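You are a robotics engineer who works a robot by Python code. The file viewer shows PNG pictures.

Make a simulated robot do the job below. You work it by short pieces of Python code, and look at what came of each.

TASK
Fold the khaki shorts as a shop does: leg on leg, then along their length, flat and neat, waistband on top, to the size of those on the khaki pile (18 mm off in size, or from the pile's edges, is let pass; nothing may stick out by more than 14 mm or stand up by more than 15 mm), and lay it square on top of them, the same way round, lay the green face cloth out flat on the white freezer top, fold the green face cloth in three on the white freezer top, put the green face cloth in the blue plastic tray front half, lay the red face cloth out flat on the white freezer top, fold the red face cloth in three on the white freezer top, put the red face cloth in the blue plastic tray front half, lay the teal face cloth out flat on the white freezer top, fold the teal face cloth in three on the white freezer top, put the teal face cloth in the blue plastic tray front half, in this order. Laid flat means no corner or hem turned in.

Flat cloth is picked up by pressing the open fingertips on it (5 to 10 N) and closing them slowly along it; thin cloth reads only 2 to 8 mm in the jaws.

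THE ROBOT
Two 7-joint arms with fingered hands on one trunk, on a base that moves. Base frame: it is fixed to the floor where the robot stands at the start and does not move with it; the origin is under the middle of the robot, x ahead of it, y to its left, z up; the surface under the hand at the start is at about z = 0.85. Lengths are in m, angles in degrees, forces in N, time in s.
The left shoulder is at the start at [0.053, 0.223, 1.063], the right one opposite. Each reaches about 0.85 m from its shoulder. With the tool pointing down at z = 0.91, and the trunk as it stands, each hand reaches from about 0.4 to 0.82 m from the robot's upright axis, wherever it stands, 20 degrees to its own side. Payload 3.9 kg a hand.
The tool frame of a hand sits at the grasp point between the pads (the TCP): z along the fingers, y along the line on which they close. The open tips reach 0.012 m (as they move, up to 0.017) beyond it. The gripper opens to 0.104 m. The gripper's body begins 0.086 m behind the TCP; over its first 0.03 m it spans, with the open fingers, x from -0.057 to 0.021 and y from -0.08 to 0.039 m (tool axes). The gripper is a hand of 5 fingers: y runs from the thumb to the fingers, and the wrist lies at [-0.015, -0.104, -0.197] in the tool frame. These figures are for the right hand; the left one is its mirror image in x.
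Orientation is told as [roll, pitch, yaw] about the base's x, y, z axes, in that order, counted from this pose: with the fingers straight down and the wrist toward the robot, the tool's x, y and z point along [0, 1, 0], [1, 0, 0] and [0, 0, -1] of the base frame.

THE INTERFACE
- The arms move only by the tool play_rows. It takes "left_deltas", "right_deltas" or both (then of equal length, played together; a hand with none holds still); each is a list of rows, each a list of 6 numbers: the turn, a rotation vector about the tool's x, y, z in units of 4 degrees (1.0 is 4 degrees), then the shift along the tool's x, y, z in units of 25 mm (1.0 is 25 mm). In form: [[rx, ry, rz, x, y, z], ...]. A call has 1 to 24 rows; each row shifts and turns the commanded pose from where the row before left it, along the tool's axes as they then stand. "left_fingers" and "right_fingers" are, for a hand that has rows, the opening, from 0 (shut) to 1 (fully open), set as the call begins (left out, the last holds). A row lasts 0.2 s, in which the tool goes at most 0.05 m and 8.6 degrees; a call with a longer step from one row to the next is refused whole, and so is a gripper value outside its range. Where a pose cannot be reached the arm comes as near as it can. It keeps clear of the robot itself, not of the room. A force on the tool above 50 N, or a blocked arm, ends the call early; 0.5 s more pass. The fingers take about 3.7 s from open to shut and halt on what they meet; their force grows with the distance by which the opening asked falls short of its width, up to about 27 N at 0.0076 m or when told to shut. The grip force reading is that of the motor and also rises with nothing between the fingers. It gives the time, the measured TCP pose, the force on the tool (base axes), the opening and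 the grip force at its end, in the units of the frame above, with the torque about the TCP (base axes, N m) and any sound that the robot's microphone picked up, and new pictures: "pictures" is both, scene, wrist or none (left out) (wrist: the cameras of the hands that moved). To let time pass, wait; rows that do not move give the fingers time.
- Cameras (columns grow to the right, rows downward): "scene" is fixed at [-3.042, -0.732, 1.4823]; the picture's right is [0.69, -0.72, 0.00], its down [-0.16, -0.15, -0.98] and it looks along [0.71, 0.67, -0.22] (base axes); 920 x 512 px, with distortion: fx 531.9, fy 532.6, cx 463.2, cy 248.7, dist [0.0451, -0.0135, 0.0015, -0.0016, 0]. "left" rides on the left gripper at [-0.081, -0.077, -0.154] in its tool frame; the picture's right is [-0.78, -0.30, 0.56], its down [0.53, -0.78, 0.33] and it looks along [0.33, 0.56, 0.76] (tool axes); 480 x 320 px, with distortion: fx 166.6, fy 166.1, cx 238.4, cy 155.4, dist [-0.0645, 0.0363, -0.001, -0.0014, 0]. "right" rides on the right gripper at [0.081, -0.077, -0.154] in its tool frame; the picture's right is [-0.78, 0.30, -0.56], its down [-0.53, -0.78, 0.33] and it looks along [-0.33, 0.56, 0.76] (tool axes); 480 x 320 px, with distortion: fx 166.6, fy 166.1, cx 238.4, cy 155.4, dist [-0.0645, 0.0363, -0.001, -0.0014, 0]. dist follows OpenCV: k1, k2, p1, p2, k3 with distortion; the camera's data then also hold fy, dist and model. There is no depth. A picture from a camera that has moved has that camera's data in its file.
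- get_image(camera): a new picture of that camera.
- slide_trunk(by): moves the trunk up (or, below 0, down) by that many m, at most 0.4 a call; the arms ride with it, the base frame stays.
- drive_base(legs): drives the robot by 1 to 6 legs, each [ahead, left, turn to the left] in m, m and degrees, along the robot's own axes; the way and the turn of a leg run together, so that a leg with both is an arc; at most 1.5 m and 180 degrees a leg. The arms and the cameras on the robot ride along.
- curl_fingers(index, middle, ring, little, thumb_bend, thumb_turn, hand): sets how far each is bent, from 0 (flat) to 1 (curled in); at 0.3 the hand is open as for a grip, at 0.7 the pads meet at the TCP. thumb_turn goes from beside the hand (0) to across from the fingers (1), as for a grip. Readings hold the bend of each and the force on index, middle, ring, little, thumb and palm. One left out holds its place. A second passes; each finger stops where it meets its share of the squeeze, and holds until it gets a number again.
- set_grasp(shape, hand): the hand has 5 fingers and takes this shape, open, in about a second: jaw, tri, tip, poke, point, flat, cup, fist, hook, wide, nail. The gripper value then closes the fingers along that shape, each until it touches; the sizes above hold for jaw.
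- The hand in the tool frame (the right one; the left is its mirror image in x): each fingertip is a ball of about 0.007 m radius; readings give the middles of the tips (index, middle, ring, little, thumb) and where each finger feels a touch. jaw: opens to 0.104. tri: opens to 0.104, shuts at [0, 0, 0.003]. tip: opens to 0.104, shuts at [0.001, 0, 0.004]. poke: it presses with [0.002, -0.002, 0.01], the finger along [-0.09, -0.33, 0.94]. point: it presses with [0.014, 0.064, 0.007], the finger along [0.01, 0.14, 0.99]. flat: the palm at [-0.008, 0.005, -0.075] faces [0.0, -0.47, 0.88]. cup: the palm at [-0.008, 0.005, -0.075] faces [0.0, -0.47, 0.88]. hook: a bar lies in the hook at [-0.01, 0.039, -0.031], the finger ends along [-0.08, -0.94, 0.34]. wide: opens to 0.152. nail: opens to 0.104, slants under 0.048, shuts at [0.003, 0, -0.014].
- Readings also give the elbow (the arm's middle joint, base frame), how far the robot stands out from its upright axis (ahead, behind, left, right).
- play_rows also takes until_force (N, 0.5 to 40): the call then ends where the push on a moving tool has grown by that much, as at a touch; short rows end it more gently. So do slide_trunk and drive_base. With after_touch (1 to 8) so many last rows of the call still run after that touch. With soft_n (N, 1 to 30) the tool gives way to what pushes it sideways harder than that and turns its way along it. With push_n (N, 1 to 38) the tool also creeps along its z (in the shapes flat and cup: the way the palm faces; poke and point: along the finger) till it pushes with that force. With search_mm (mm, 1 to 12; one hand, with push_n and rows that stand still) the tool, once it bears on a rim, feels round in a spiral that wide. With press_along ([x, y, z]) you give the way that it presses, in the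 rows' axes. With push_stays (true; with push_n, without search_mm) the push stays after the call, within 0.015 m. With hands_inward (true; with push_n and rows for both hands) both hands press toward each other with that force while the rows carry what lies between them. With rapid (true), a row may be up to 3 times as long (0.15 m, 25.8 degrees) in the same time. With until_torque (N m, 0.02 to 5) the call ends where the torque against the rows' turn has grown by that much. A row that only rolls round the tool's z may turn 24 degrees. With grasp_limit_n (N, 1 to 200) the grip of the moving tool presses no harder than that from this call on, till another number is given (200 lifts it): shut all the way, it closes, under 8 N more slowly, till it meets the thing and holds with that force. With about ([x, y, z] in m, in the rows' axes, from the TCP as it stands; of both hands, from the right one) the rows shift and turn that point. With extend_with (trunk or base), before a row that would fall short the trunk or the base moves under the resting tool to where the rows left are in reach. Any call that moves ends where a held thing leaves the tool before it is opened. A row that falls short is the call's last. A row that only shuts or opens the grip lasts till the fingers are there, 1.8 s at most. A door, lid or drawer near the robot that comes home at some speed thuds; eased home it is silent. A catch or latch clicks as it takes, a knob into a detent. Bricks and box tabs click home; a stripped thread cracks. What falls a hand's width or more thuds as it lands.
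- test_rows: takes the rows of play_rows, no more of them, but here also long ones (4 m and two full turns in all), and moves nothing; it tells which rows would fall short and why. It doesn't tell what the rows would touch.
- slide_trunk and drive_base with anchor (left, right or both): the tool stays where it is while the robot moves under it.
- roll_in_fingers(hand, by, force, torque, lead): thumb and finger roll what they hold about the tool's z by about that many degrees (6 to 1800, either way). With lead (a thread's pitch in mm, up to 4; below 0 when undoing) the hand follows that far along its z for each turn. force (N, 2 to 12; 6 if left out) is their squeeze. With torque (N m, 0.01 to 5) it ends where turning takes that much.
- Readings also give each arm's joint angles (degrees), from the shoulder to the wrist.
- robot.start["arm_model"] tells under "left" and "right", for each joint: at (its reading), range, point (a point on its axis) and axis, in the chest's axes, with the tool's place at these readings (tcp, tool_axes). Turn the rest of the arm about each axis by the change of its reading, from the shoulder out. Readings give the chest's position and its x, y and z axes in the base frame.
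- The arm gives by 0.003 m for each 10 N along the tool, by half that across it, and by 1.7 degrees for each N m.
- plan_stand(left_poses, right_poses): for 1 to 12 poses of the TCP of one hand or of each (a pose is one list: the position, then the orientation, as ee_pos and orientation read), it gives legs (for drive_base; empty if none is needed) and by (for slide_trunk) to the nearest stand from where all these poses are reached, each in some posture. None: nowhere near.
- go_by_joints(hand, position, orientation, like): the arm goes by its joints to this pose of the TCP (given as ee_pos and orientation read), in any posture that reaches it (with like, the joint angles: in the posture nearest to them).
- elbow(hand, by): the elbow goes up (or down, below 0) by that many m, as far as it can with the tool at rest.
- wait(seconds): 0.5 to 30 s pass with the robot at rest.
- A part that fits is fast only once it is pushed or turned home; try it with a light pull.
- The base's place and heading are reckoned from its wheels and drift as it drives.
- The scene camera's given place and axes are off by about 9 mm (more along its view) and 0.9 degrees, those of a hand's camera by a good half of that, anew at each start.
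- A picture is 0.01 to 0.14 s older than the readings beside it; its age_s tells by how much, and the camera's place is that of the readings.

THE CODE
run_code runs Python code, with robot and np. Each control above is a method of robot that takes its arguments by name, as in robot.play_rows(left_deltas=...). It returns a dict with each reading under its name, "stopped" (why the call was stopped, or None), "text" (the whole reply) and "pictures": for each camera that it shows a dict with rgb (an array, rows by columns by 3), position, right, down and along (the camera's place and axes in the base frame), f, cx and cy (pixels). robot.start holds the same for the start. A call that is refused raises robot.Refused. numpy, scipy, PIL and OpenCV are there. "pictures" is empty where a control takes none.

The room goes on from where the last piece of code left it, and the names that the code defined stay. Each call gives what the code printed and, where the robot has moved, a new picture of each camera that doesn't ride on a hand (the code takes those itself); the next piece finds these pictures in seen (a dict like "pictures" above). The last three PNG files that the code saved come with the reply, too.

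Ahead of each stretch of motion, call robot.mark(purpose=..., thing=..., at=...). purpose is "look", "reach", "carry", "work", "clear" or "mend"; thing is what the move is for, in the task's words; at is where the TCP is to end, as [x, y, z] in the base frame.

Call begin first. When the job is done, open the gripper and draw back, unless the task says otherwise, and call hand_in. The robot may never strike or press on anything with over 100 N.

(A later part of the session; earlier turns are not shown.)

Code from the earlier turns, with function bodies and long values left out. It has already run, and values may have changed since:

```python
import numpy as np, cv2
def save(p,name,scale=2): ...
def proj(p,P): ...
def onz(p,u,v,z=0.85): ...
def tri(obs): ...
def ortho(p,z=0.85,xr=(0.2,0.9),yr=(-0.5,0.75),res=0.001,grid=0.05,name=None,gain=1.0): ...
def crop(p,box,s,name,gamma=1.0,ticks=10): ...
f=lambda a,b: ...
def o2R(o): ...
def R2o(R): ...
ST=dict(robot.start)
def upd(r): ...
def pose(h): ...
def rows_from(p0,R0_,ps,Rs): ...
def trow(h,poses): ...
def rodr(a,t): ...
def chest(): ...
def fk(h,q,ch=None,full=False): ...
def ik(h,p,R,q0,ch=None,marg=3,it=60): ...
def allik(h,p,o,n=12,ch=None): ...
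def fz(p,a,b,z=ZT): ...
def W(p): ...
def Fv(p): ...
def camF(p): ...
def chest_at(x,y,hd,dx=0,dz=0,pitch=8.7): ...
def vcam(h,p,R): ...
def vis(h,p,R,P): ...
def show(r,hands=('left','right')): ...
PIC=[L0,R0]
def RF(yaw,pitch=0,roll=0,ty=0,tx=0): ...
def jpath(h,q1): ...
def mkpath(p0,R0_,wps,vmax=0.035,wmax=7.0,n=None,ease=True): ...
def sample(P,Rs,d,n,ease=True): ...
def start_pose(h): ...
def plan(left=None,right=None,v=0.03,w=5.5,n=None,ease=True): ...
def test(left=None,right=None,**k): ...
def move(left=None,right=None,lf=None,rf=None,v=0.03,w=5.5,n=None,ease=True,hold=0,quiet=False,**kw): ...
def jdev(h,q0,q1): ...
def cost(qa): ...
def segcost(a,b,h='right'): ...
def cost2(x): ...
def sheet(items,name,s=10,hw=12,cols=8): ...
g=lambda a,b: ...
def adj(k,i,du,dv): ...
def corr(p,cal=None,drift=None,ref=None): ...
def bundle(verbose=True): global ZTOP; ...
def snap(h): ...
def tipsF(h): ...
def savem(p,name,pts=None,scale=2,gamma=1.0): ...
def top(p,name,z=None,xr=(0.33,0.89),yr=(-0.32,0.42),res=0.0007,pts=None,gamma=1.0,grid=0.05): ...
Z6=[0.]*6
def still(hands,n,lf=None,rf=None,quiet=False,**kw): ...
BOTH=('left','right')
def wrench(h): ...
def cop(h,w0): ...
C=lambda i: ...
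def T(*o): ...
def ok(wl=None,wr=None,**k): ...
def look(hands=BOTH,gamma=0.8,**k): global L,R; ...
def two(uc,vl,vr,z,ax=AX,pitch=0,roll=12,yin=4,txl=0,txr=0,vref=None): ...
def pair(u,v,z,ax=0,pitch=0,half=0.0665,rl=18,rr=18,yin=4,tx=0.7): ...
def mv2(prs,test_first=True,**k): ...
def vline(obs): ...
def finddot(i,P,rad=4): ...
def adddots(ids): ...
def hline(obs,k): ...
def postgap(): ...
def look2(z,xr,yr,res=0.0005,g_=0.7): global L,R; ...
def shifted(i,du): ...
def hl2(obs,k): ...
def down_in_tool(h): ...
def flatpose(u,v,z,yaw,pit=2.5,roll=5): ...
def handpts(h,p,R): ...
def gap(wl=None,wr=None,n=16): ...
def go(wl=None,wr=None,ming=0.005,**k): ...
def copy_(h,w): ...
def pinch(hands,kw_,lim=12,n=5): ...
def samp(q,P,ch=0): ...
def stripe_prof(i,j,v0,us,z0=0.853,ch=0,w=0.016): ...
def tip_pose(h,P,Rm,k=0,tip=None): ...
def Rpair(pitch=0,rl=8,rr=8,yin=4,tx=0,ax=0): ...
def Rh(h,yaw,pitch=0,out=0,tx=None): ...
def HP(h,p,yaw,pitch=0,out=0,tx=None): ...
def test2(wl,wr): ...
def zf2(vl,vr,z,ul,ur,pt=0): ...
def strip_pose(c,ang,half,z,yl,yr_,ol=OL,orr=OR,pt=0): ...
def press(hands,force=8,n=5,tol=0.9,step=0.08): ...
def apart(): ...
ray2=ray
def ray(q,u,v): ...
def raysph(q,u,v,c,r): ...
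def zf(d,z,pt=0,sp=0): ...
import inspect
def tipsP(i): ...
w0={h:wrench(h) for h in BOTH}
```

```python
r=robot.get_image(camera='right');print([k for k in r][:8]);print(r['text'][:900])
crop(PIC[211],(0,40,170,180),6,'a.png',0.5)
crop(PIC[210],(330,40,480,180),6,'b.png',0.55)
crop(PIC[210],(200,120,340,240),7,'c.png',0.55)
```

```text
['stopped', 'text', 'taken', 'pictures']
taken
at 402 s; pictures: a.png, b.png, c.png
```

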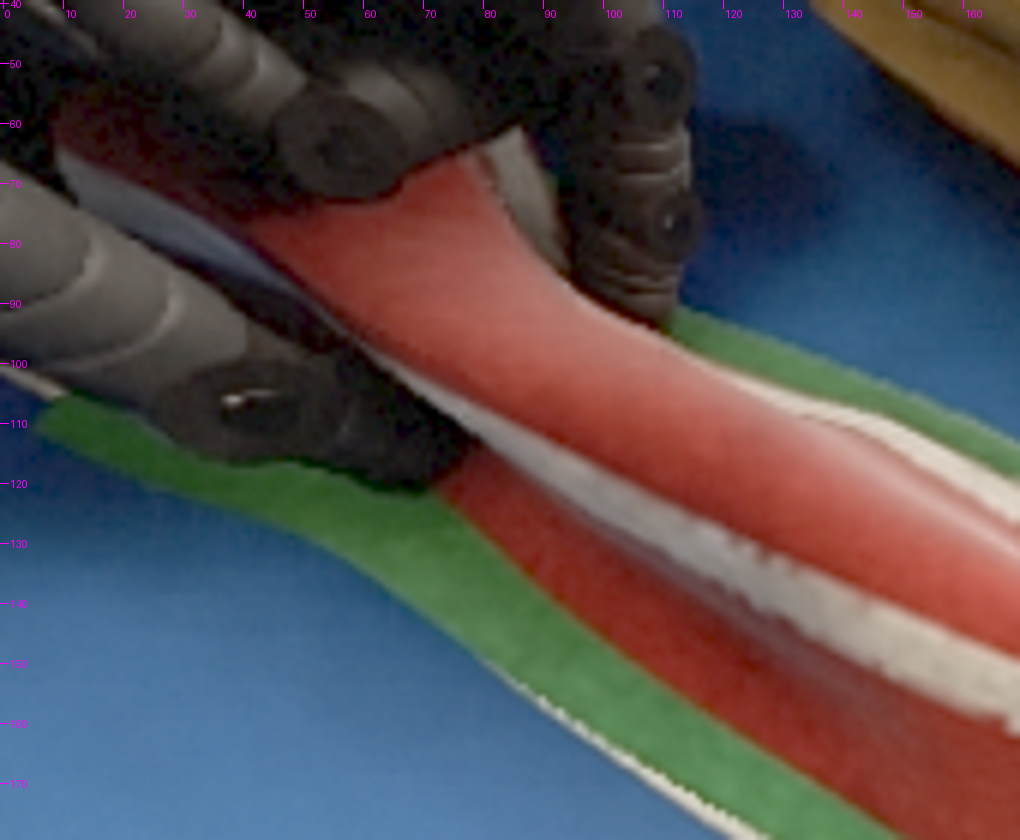

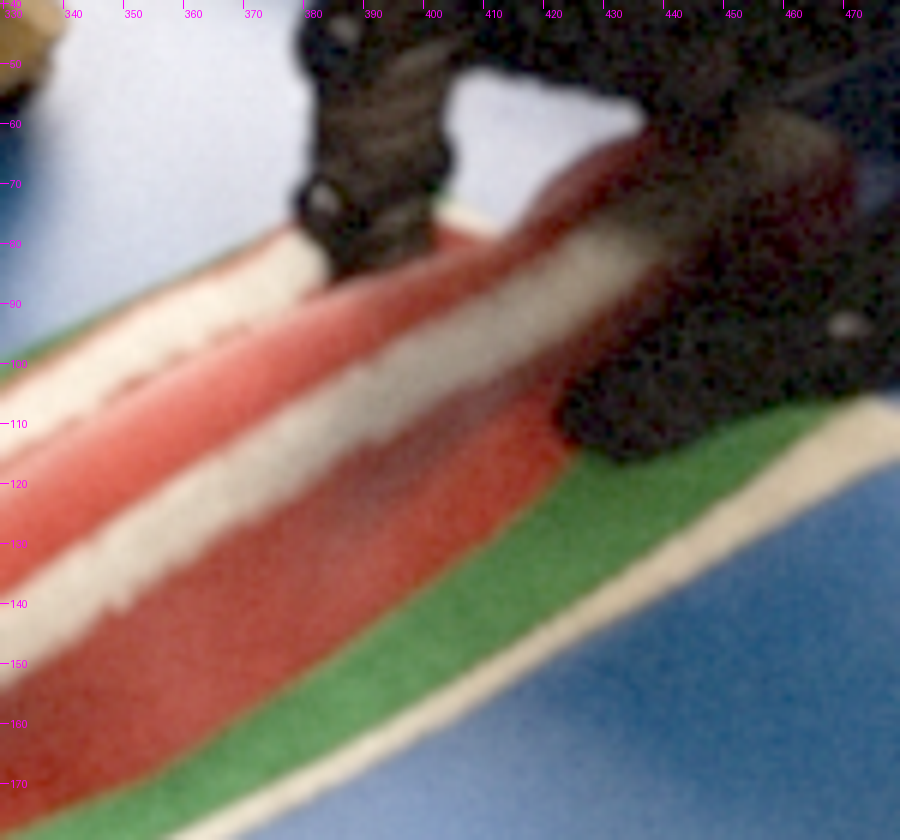

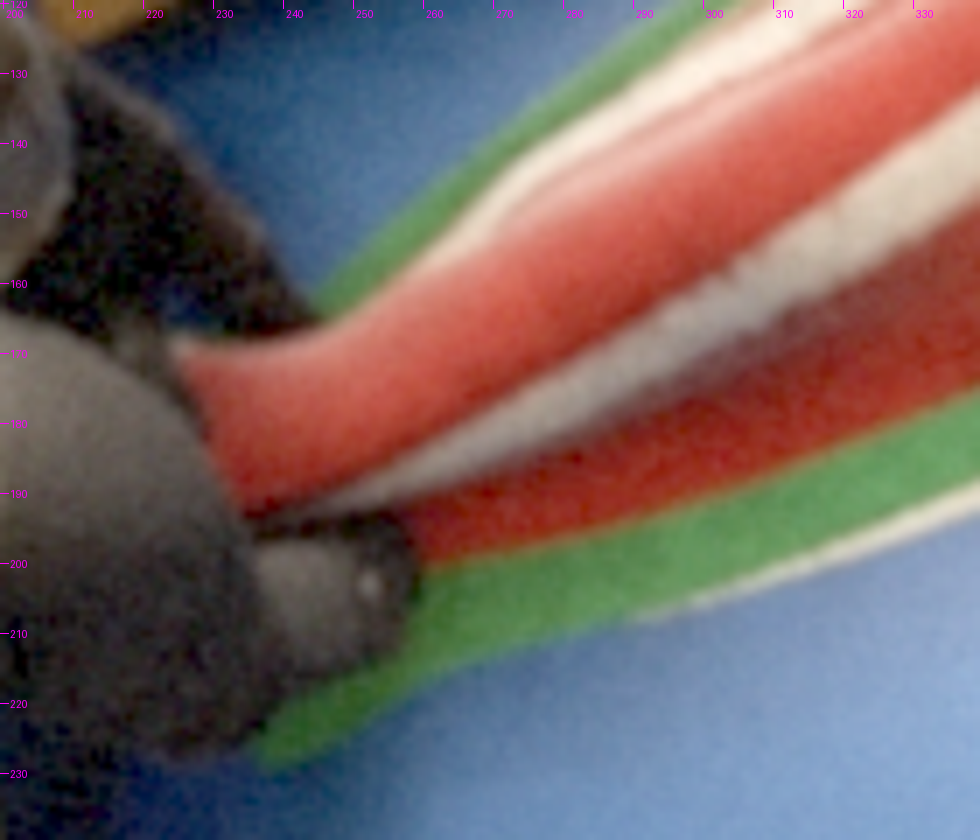

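```python
def uprow(h,dz): return [0,0,0]+(-np.array(down_in_tool(h))*dz/0.025).tolist()
r=upd(robot.play_rows(left_deltas=[uprow('left',0.0004)]*3+[Z6],right_deltas=[uprow('right',0.0004)]*3+[Z6]))
show(r);apart()
print({h:np.round(tipsF(h)[[0,4]],4).tolist() for h in BOTH})
look(xr=(0.38,0.68),yr=(0.26,0.62),res=0.0006,z=0.868)
```

```text
t 403.0 stopped None
left F [0.5138 0.5189 0.8673] oF [-9.8  0.5  2.9] force [0.8, -0.4, 2.3] open 0.0333 grip 0.7 ff [0.0, 0.0, 0.0, 0.0, 0.0, 0.0] q [105.7, 88.8, -75.9, 118.2, 83.9, -67.6, 37.3] elb [-0.009, 0.704, 0.992]
right F [0.5252 0.3393 0.8676] oF [10.   2.1  7.5] force [-0.5, 0.6, 3.0] open 0.0259 grip 0.4 ff [0.0, 0.0, 0.0, 0.1, 0.0, 0.0] q [122.3, -6.3, -93.6, 87.1, -107.7, 75.3, -85.6] elb [0.422, 0.065, 1.082]
   left joints allow a turn about the tool's z of : [190.0, -150.0]
   right joints allow a turn about the tool's z of : [40.0, -60.0]
{'left': 0.0446, 'right': 0.0371}
{'left': [[0.5391, 0.5196, 0.8626], [0.4947, 0.5167, 0.8653]], 'right': [[0.5439, 0.3418, 0.8636], [0.5071, 0.3377, 0.8652]]}
pics [212, 213]
at 403 s; pictures: scene, L.png, R.png, T.png
```

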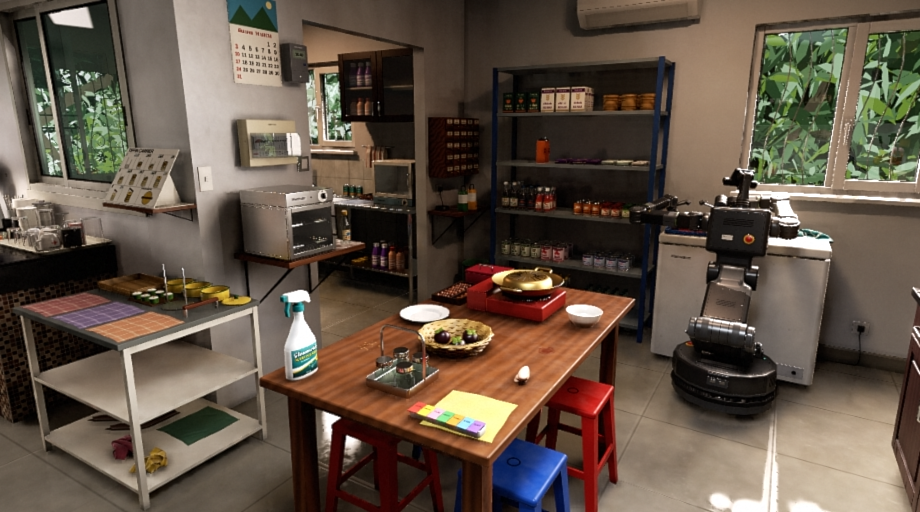

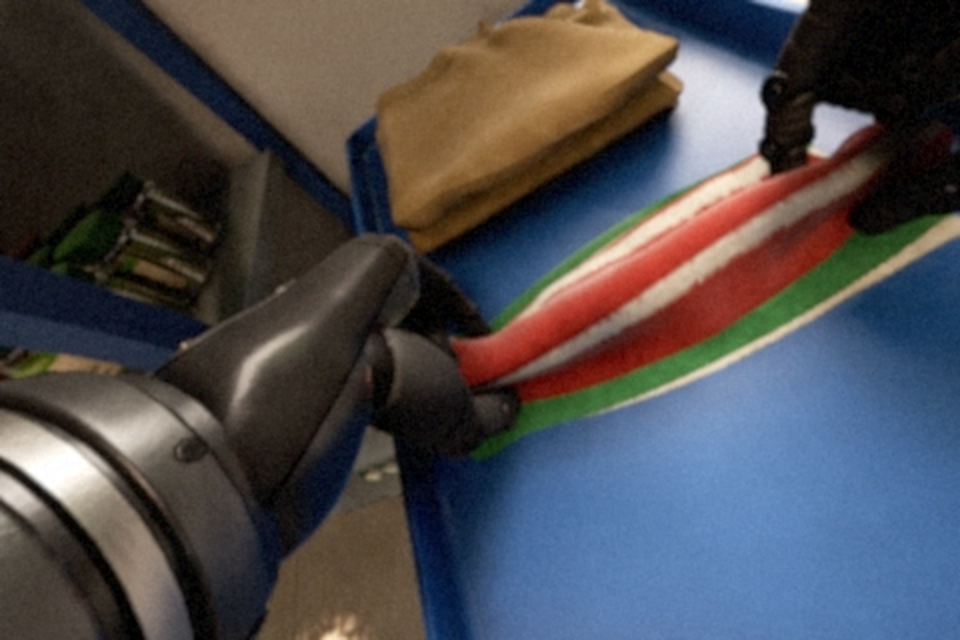

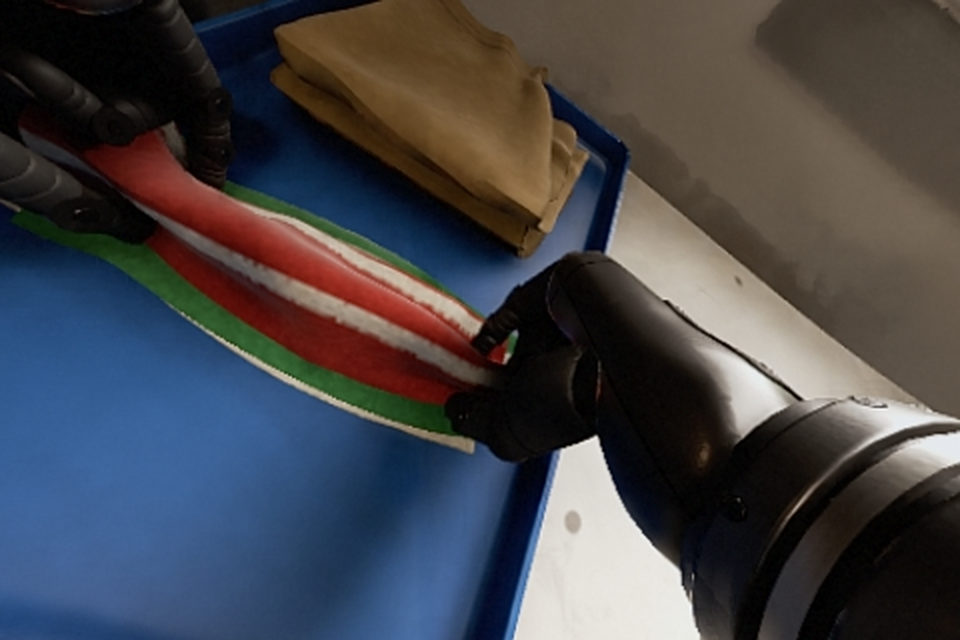

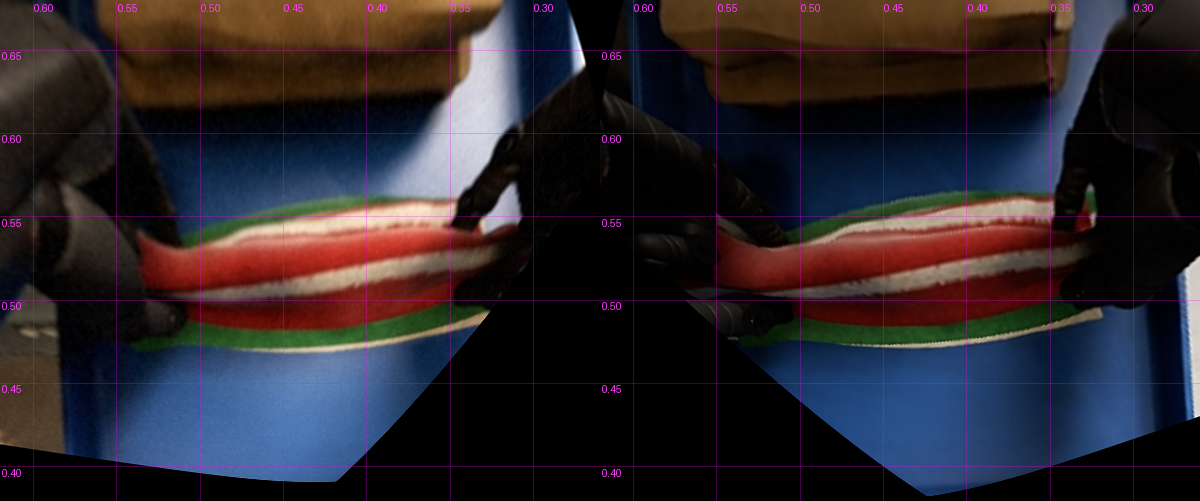

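```python
a=uprow('left',0.0003);a[0]=0.4
b=uprow('right',0.0007);b[0]=-0.15
r=upd(robot.play_rows(left_deltas=[a,Z6],right_deltas=[b,Z6]))
print(ST['left_wrist_force'],ST['right_wrist_force'],{h:np.round(tipsF(h)[[0,4],2],4).tolist() for h in BOTH})
r=still(BOTH,3,lf=0.66,rf=0.5);apart()
print({h:np.round(tipsF(h)[[0,4]],4).tolist() for h in BOTH})
look(xr=(0.38,0.68),yr=(0.26,0.62),res=0.0006,z=0.866)
```

```text
[0.4, 0.3, 1.7] [-0.5, 0.3, 1.6] {'left': [0.8638, 0.866], 'right': [0.864, 0.8653]}
t 405.3 stopped None
left F [0.5139 0.5182 0.8674] oF [-10.2   1.9   2.3] force [0.6, 0.2, 1.5] open 0.0694 grip 0.0 ff [0.0, 0.0, 0.0, 0.0, 0.0, 0.0] q [105.8, 88.0, -75.7, 116.9, 85.4, -68.9, 36.4] elb [-0.004, 0.705, 0.992]
right F [0.5259 0.3394 0.8681] oF [10.2  1.5  7.5] force [0.5, 0.6, 3.0] open 0.0538 grip 0.1 ff [0.0, 0.0, 0.0, 0.1, 0.0, 0.0] q [122.4, -6.2, -93.7, 87.6, -108.4, 75.1, -85.1] elb [0.423, 0.064, 1.082]
   left_mean force : [0.27, 0.08, 1.56]
   right_mean force : [-0.27, 0.18, 2.11]
   left joints allow a turn about the tool's z of : [180.0, -150.0]
   right joints allow a turn about the tool's z of : [40.0, -60.0]
{'left': 0.0857, 'right': 0.0693}
{'left': [[0.5561, 0.5192, 0.8621], [0.4706, 0.5162, 0.8661]], 'right': [[0.5607, 0.3444, 0.8636], [0.492, 0.3357, 0.8665]]}
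pics [214, 215]
at 406 s; pictures: scene, L.png, R.png, T.png
```

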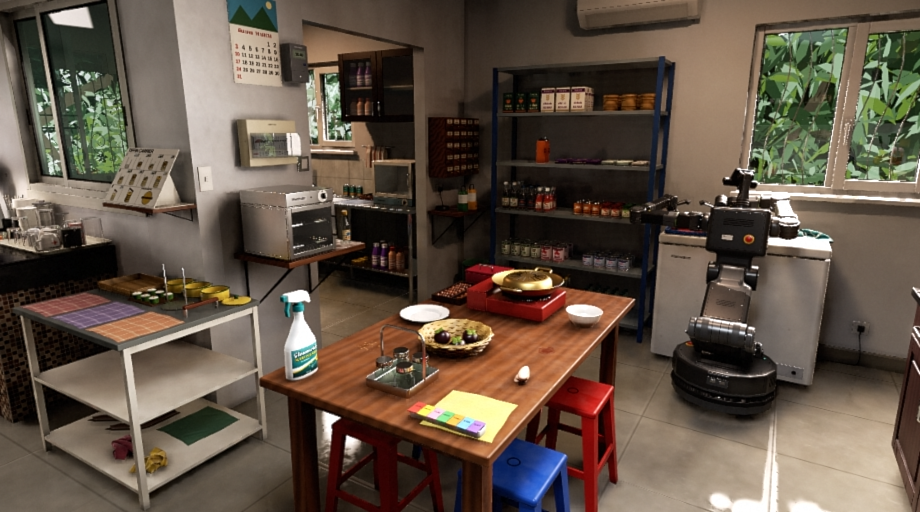

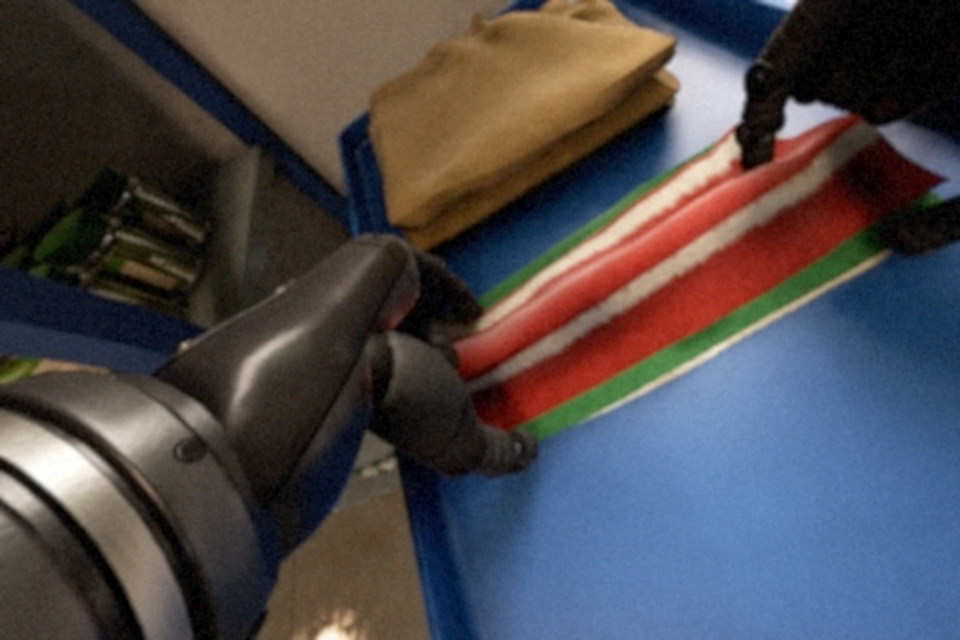

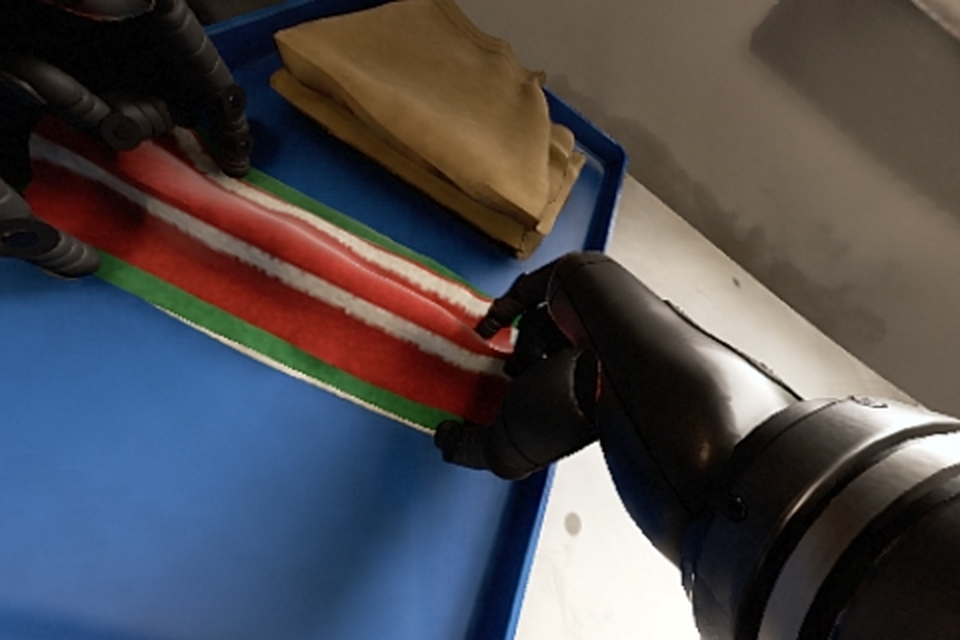

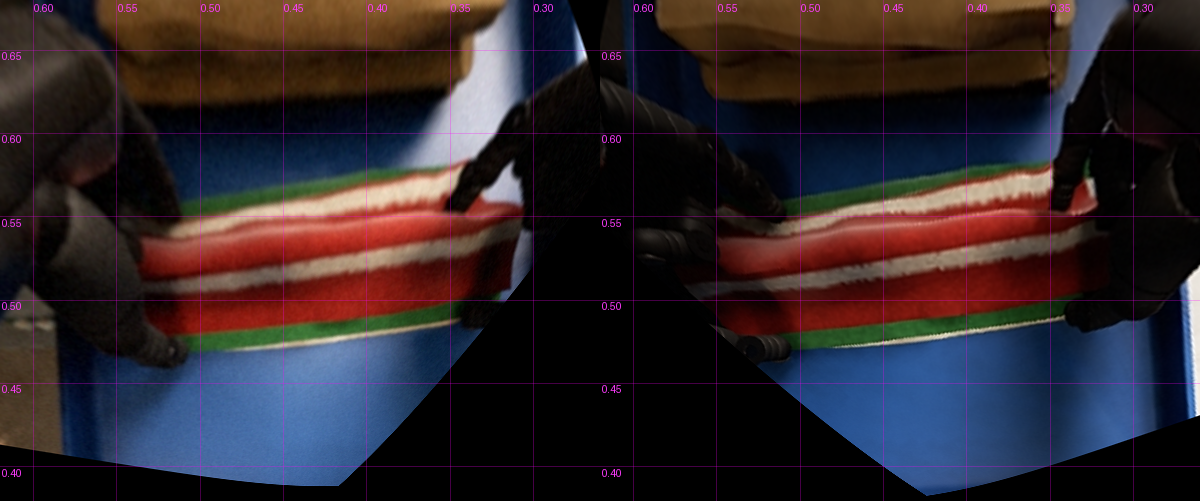

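```python
txl,txr=1.6,1.6
r=go([HP('left',(0.517,0.518,0.884),5,0,10,txl)],[HP('right',(0.534,0.341,0.884),8,0,11,txr)],n=3,quiet=True)
r=go([HP('left',(0.520,0.517,0.886),6,0,10,txl)],[HP('right',(0.540,0.342,0.886),8,0,11,txr)],n=2,hold=1,lf=0.36,rf=0.36,quiet=True)
w0={h:wrench(h) for h in BOTH}
r=go([HP('left',(0.520,0.517,0.870),6,0,10,txl)],[HP('right',(0.540,0.342,0.870),8,0,11,txr)],n=3,hold=1,quiet=True)
def rep():print({h:(np.round(copy_(h,w0[h]),1).tolist(),np.round(tipsF(h)[[0,4]],4).tolist()) for h in BOTH})
rep()
r=still(BOTH,5,push_n=2.3,quiet=True);rep()
look(xr=(0.38,0.68),yr=(0.26,0.62),res=0.0006,z=0.866)
```

```text
{'left': ([0.0, 0.1], [[0.546, 0.5187, 0.8651], [0.4941, 0.5137, 0.8678]]), 'right': ([0.0, 0.3], [[0.5643, 0.3465, 0.8648], [0.5135, 0.3387, 0.8688]])}
{'left': ([32.8, 3.7], [[0.5455, 0.5187, 0.8645], [0.4939, 0.5136, 0.8665]]), 'right': ([-11.2, 3.3], [[0.5644, 0.3472, 0.8624], [0.5136, 0.3394, 0.8663]])}
pics [216, 217]
at 410 s; pictures: scene, L.png, R.png, T.png
```

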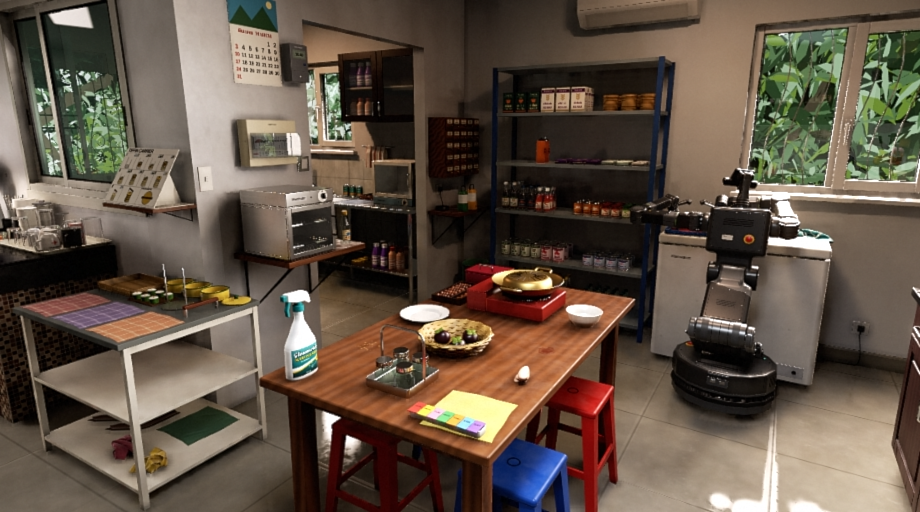

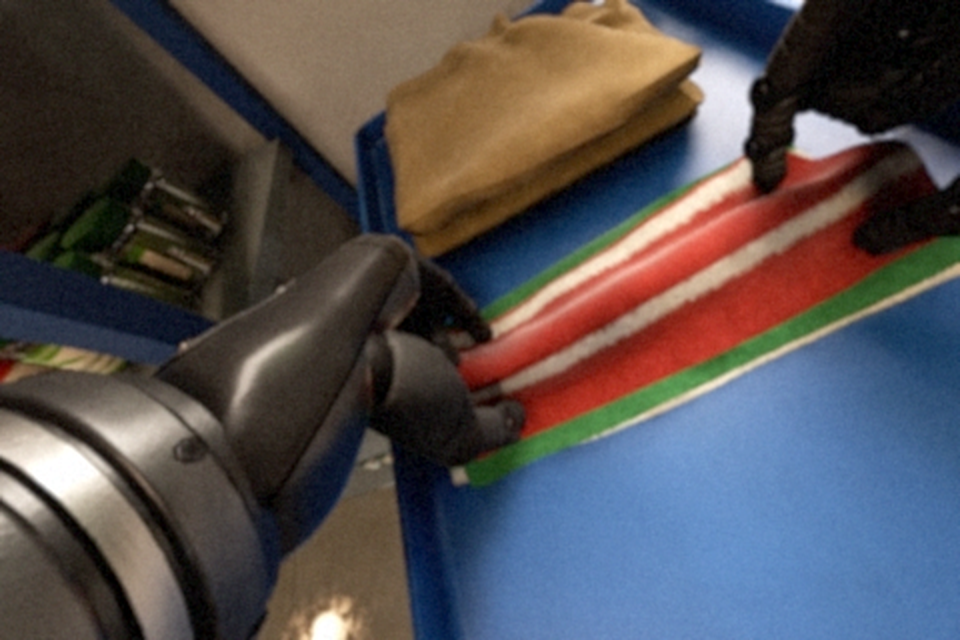

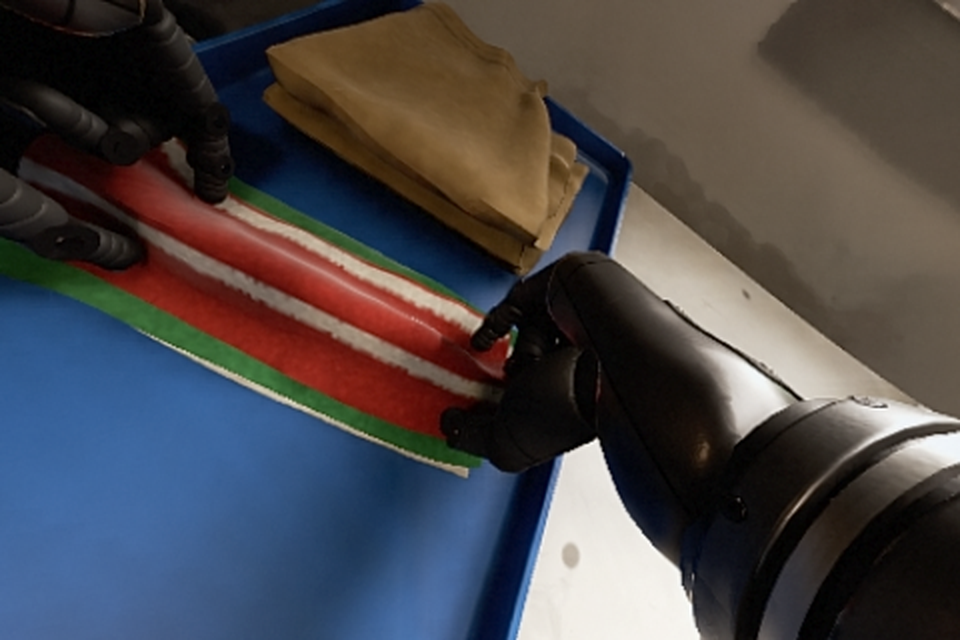

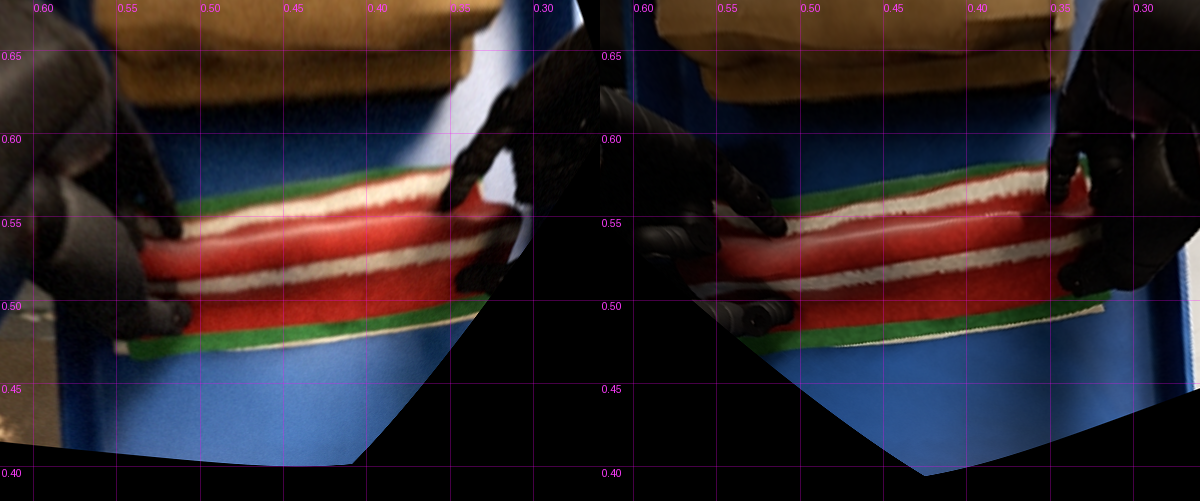

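```python
a=uprow('left',0.0004);a[0]=-0.35
b=uprow('right',0.0007);b[0]=0.0
r=upd(robot.play_rows(left_deltas=[a,Z6],right_deltas=[b,Z6]));rep()
r=still(BOTH,3,lf=0.62,rf=0.58,quiet=True);apart();rep()
look(xr=(0.38,0.68),yr=(0.26,0.62),res=0.0006,z=0.864)
```

```text
{'left': ([3.6, 2.6], [[0.5459, 0.5189, 0.8641], [0.4934, 0.5134, 0.8656]]), 'right': ([0.5, 3.7], [[0.5644, 0.347, 0.8629], [0.5136, 0.3392, 0.8668]])}
{'left': 0.0815, 'right': 0.0767}
{'left': ([-37.9, 1.7], [[0.5586, 0.5204, 0.8634], [0.4775, 0.5125, 0.8657]]), 'right': ([12.9, 3.3], [[0.5787, 0.3488, 0.8629], [0.503, 0.3368, 0.8658]])}
pics [218, 219]
at 413 s; pictures: scene, L.png, R.png, T.png
```

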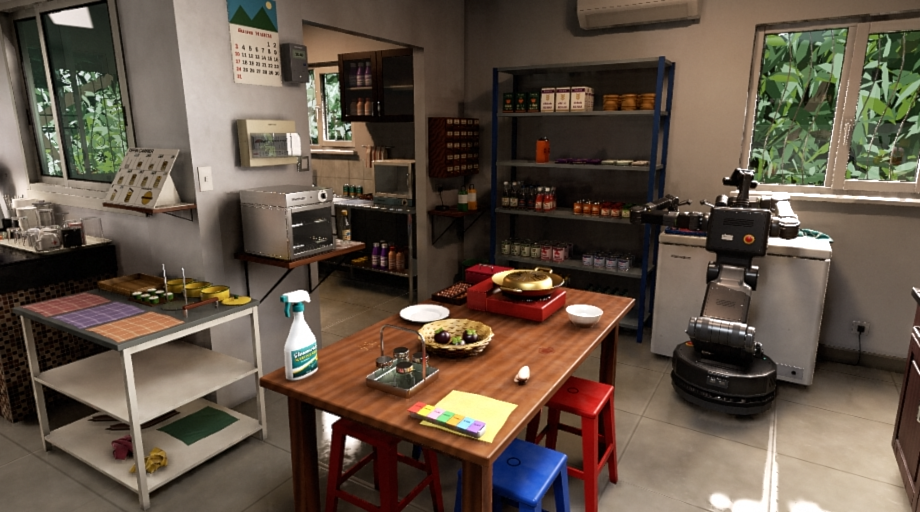

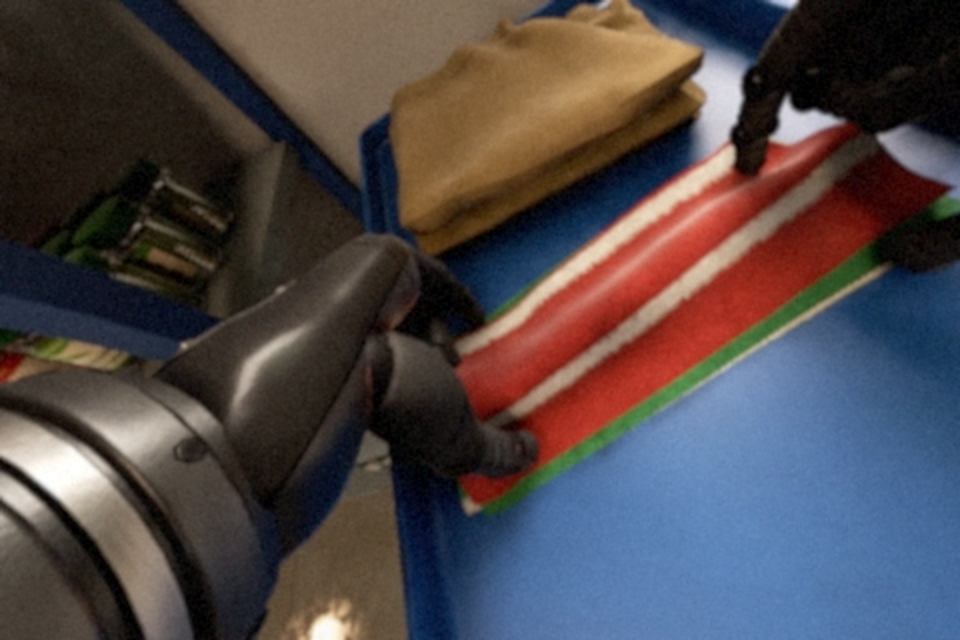

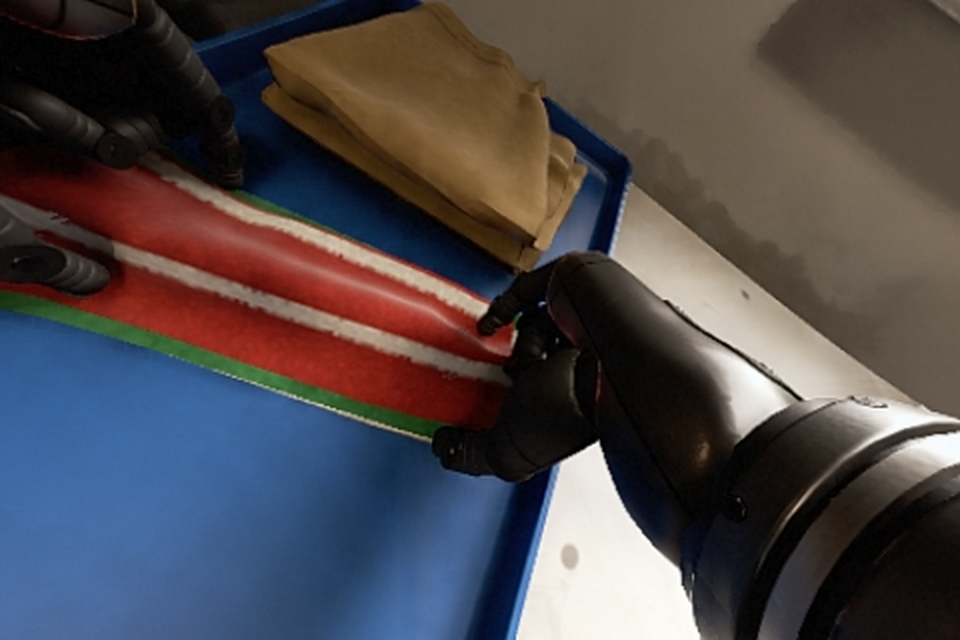

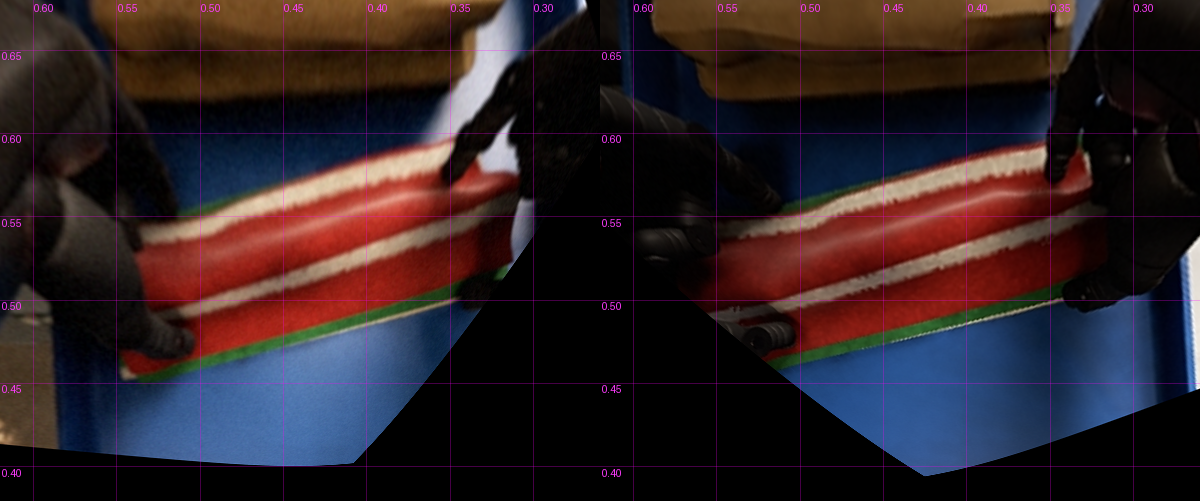

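```python
def onv(i,a,b,v):
    o,d=ray(C(i),*g(a,b));return o+d*(v-o[1])/d[1]
for v in (0.31,0.32,0.33):print(np.round(onv(218,855,125,v),4),np.round(onv(218,950,186,v),4))
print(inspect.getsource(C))
```

```text
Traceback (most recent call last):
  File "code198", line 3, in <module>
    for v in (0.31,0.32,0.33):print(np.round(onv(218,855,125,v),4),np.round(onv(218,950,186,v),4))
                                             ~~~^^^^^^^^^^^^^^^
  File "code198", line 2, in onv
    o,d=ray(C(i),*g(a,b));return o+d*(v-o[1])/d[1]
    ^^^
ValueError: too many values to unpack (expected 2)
at 413 s; pictures: none, as the robot has not moved
```

```python
def onv(i,a,b,v):
    o,d=ray2(C(i),*g(a,b));return o+d*(v-o[1])/d[1]
for v in (0.31,0.32,0.33):print(np.round(onv(218,855,125,v),4),np.round(onv(218,950,186,v),4))
```

```text
[0.57   0.31   0.8657] [0.5255 0.31   0.8611]
[0.562  0.32   0.8764] [0.5204 0.32   0.8721]
[0.5541 0.33   0.8871] [0.5154 0.33   0.8831]
at 413 s; pictures: none, as the robot has not moved
```

```python
r=go([HP('left',(0.516,0.517,0.89),8,0,10,0.3)],[HP('right',(0.550,0.344,0.894),12,0,11,0.5)],n=3,quiet=True)
r=go([HP('left',(0.513,0.517,0.892),12,0,10,0.3)],[HP('right',(0.558,0.345,0.895),15,0,11,0.5)],n=2,hold=1,lf=0.12,rf=0.12,quiet=True)
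w0={h:wrench(h) for h in BOTH}
r=go([HP('left',(0.513,0.517,0.8705),12,0,10,0.3)],[HP('right',(0.558,0.345,0.8705),15,0,11,0.5)],n=5,hold=1,quiet=True)
rep()
r=still(BOTH,4,push_n=3,quiet=True);rep()
look(xr=(0.38,0.68),yr=(0.26,0.62),res=0.0006,z=0.864)
```

```text
{'left': ([0.0, 1.0], [[0.5255, 0.5181, 0.8666], [0.4988, 0.5135, 0.8676]]), 'right': ([0.0, 1.4], [[0.5704, 0.349, 0.8668], [0.5447, 0.341, 0.8695]])}
{'left': ([-1.8, 2.4], [[0.5255, 0.5174, 0.8655], [0.4989, 0.5129, 0.8664]]), 'right': ([-4.2, 2.1], [[0.566, 0.3491, 0.8674], [0.5485, 0.3431, 0.8674]])}
pics [220, 221]
at 419 s; pictures: scene, L.png, R.png, T.png
```

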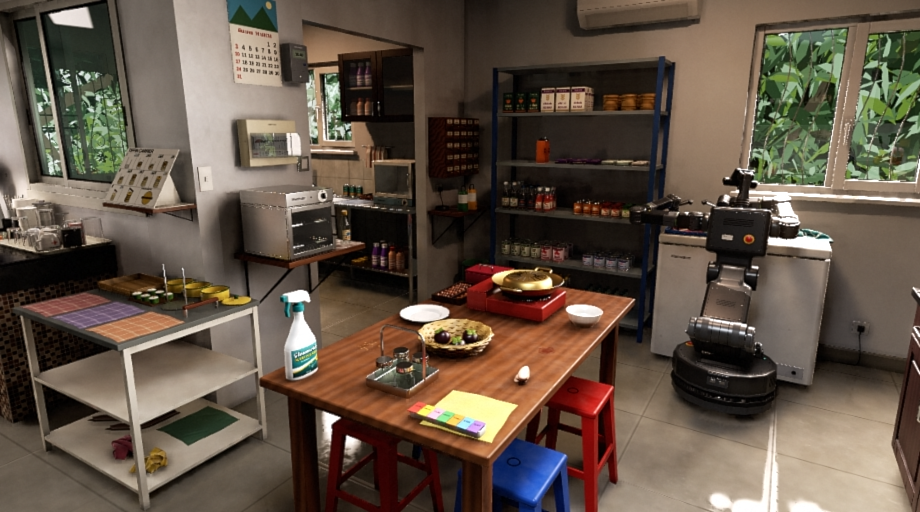

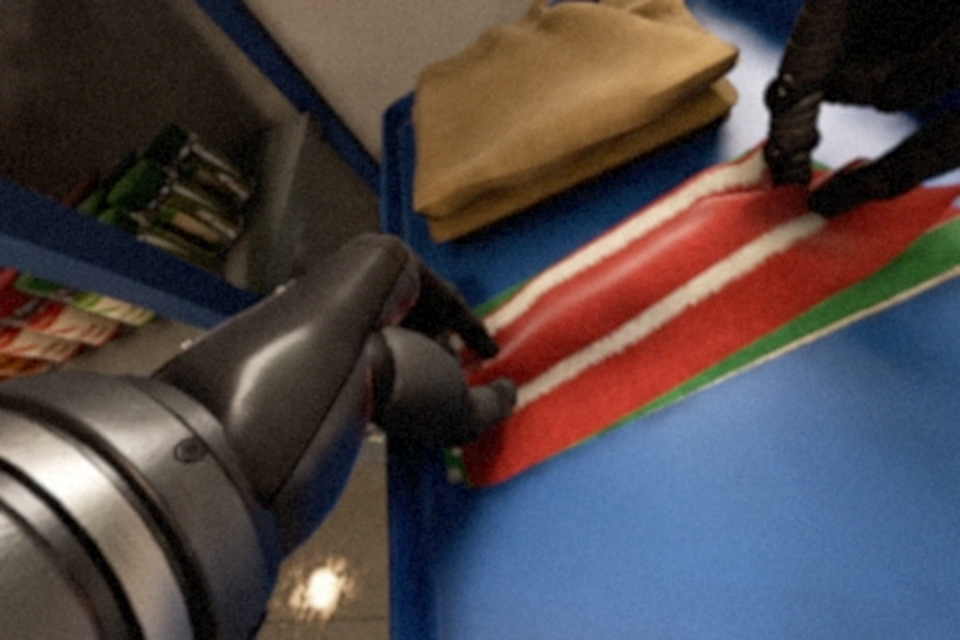

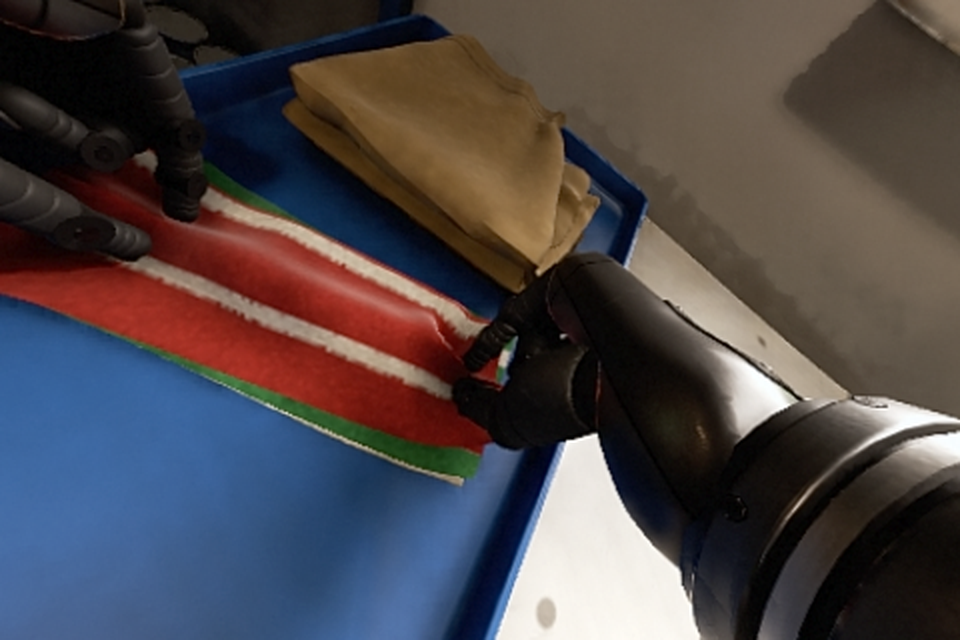

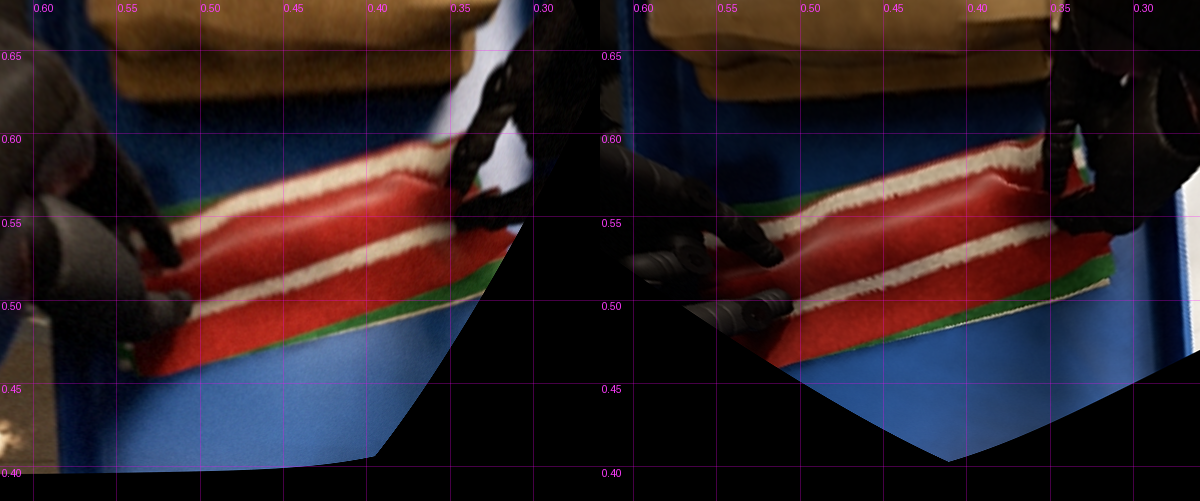

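```python
pl=Fv(pose('left')[0]);pr=Fv(pose('right')[0]);print(pl,pr)
r=go([HP('left',(pl[0],pl[1],pl[2]),4,0,10,0.3)],[HP('right',(pr[0]-0.013,pr[1]-0.003,pr[2]-0.0006),7,0,11,0.5)],n=6,hold=1,rf=0.6,quiet=True)
apart();rep()
look(xr=(0.38,0.68),yr=(0.26,0.62),res=0.0006,z=0.864)
```

```text
[0.5127 0.5165 0.8691] [0.5576 0.3451 0.8698]
{'left': 0.0264, 'right': 0.0776}
{'left': ([15.8, 2.0], [[0.5259, 0.5155, 0.8653], [0.4996, 0.5141, 0.8662]]), 'right': ([0.0, 1.1], [[0.5824, 0.3476, 0.8639], [0.5054, 0.3376, 0.8667]])}
pics [222, 223]
at 421 s; pictures: scene, L.png, R.png, T.png
```

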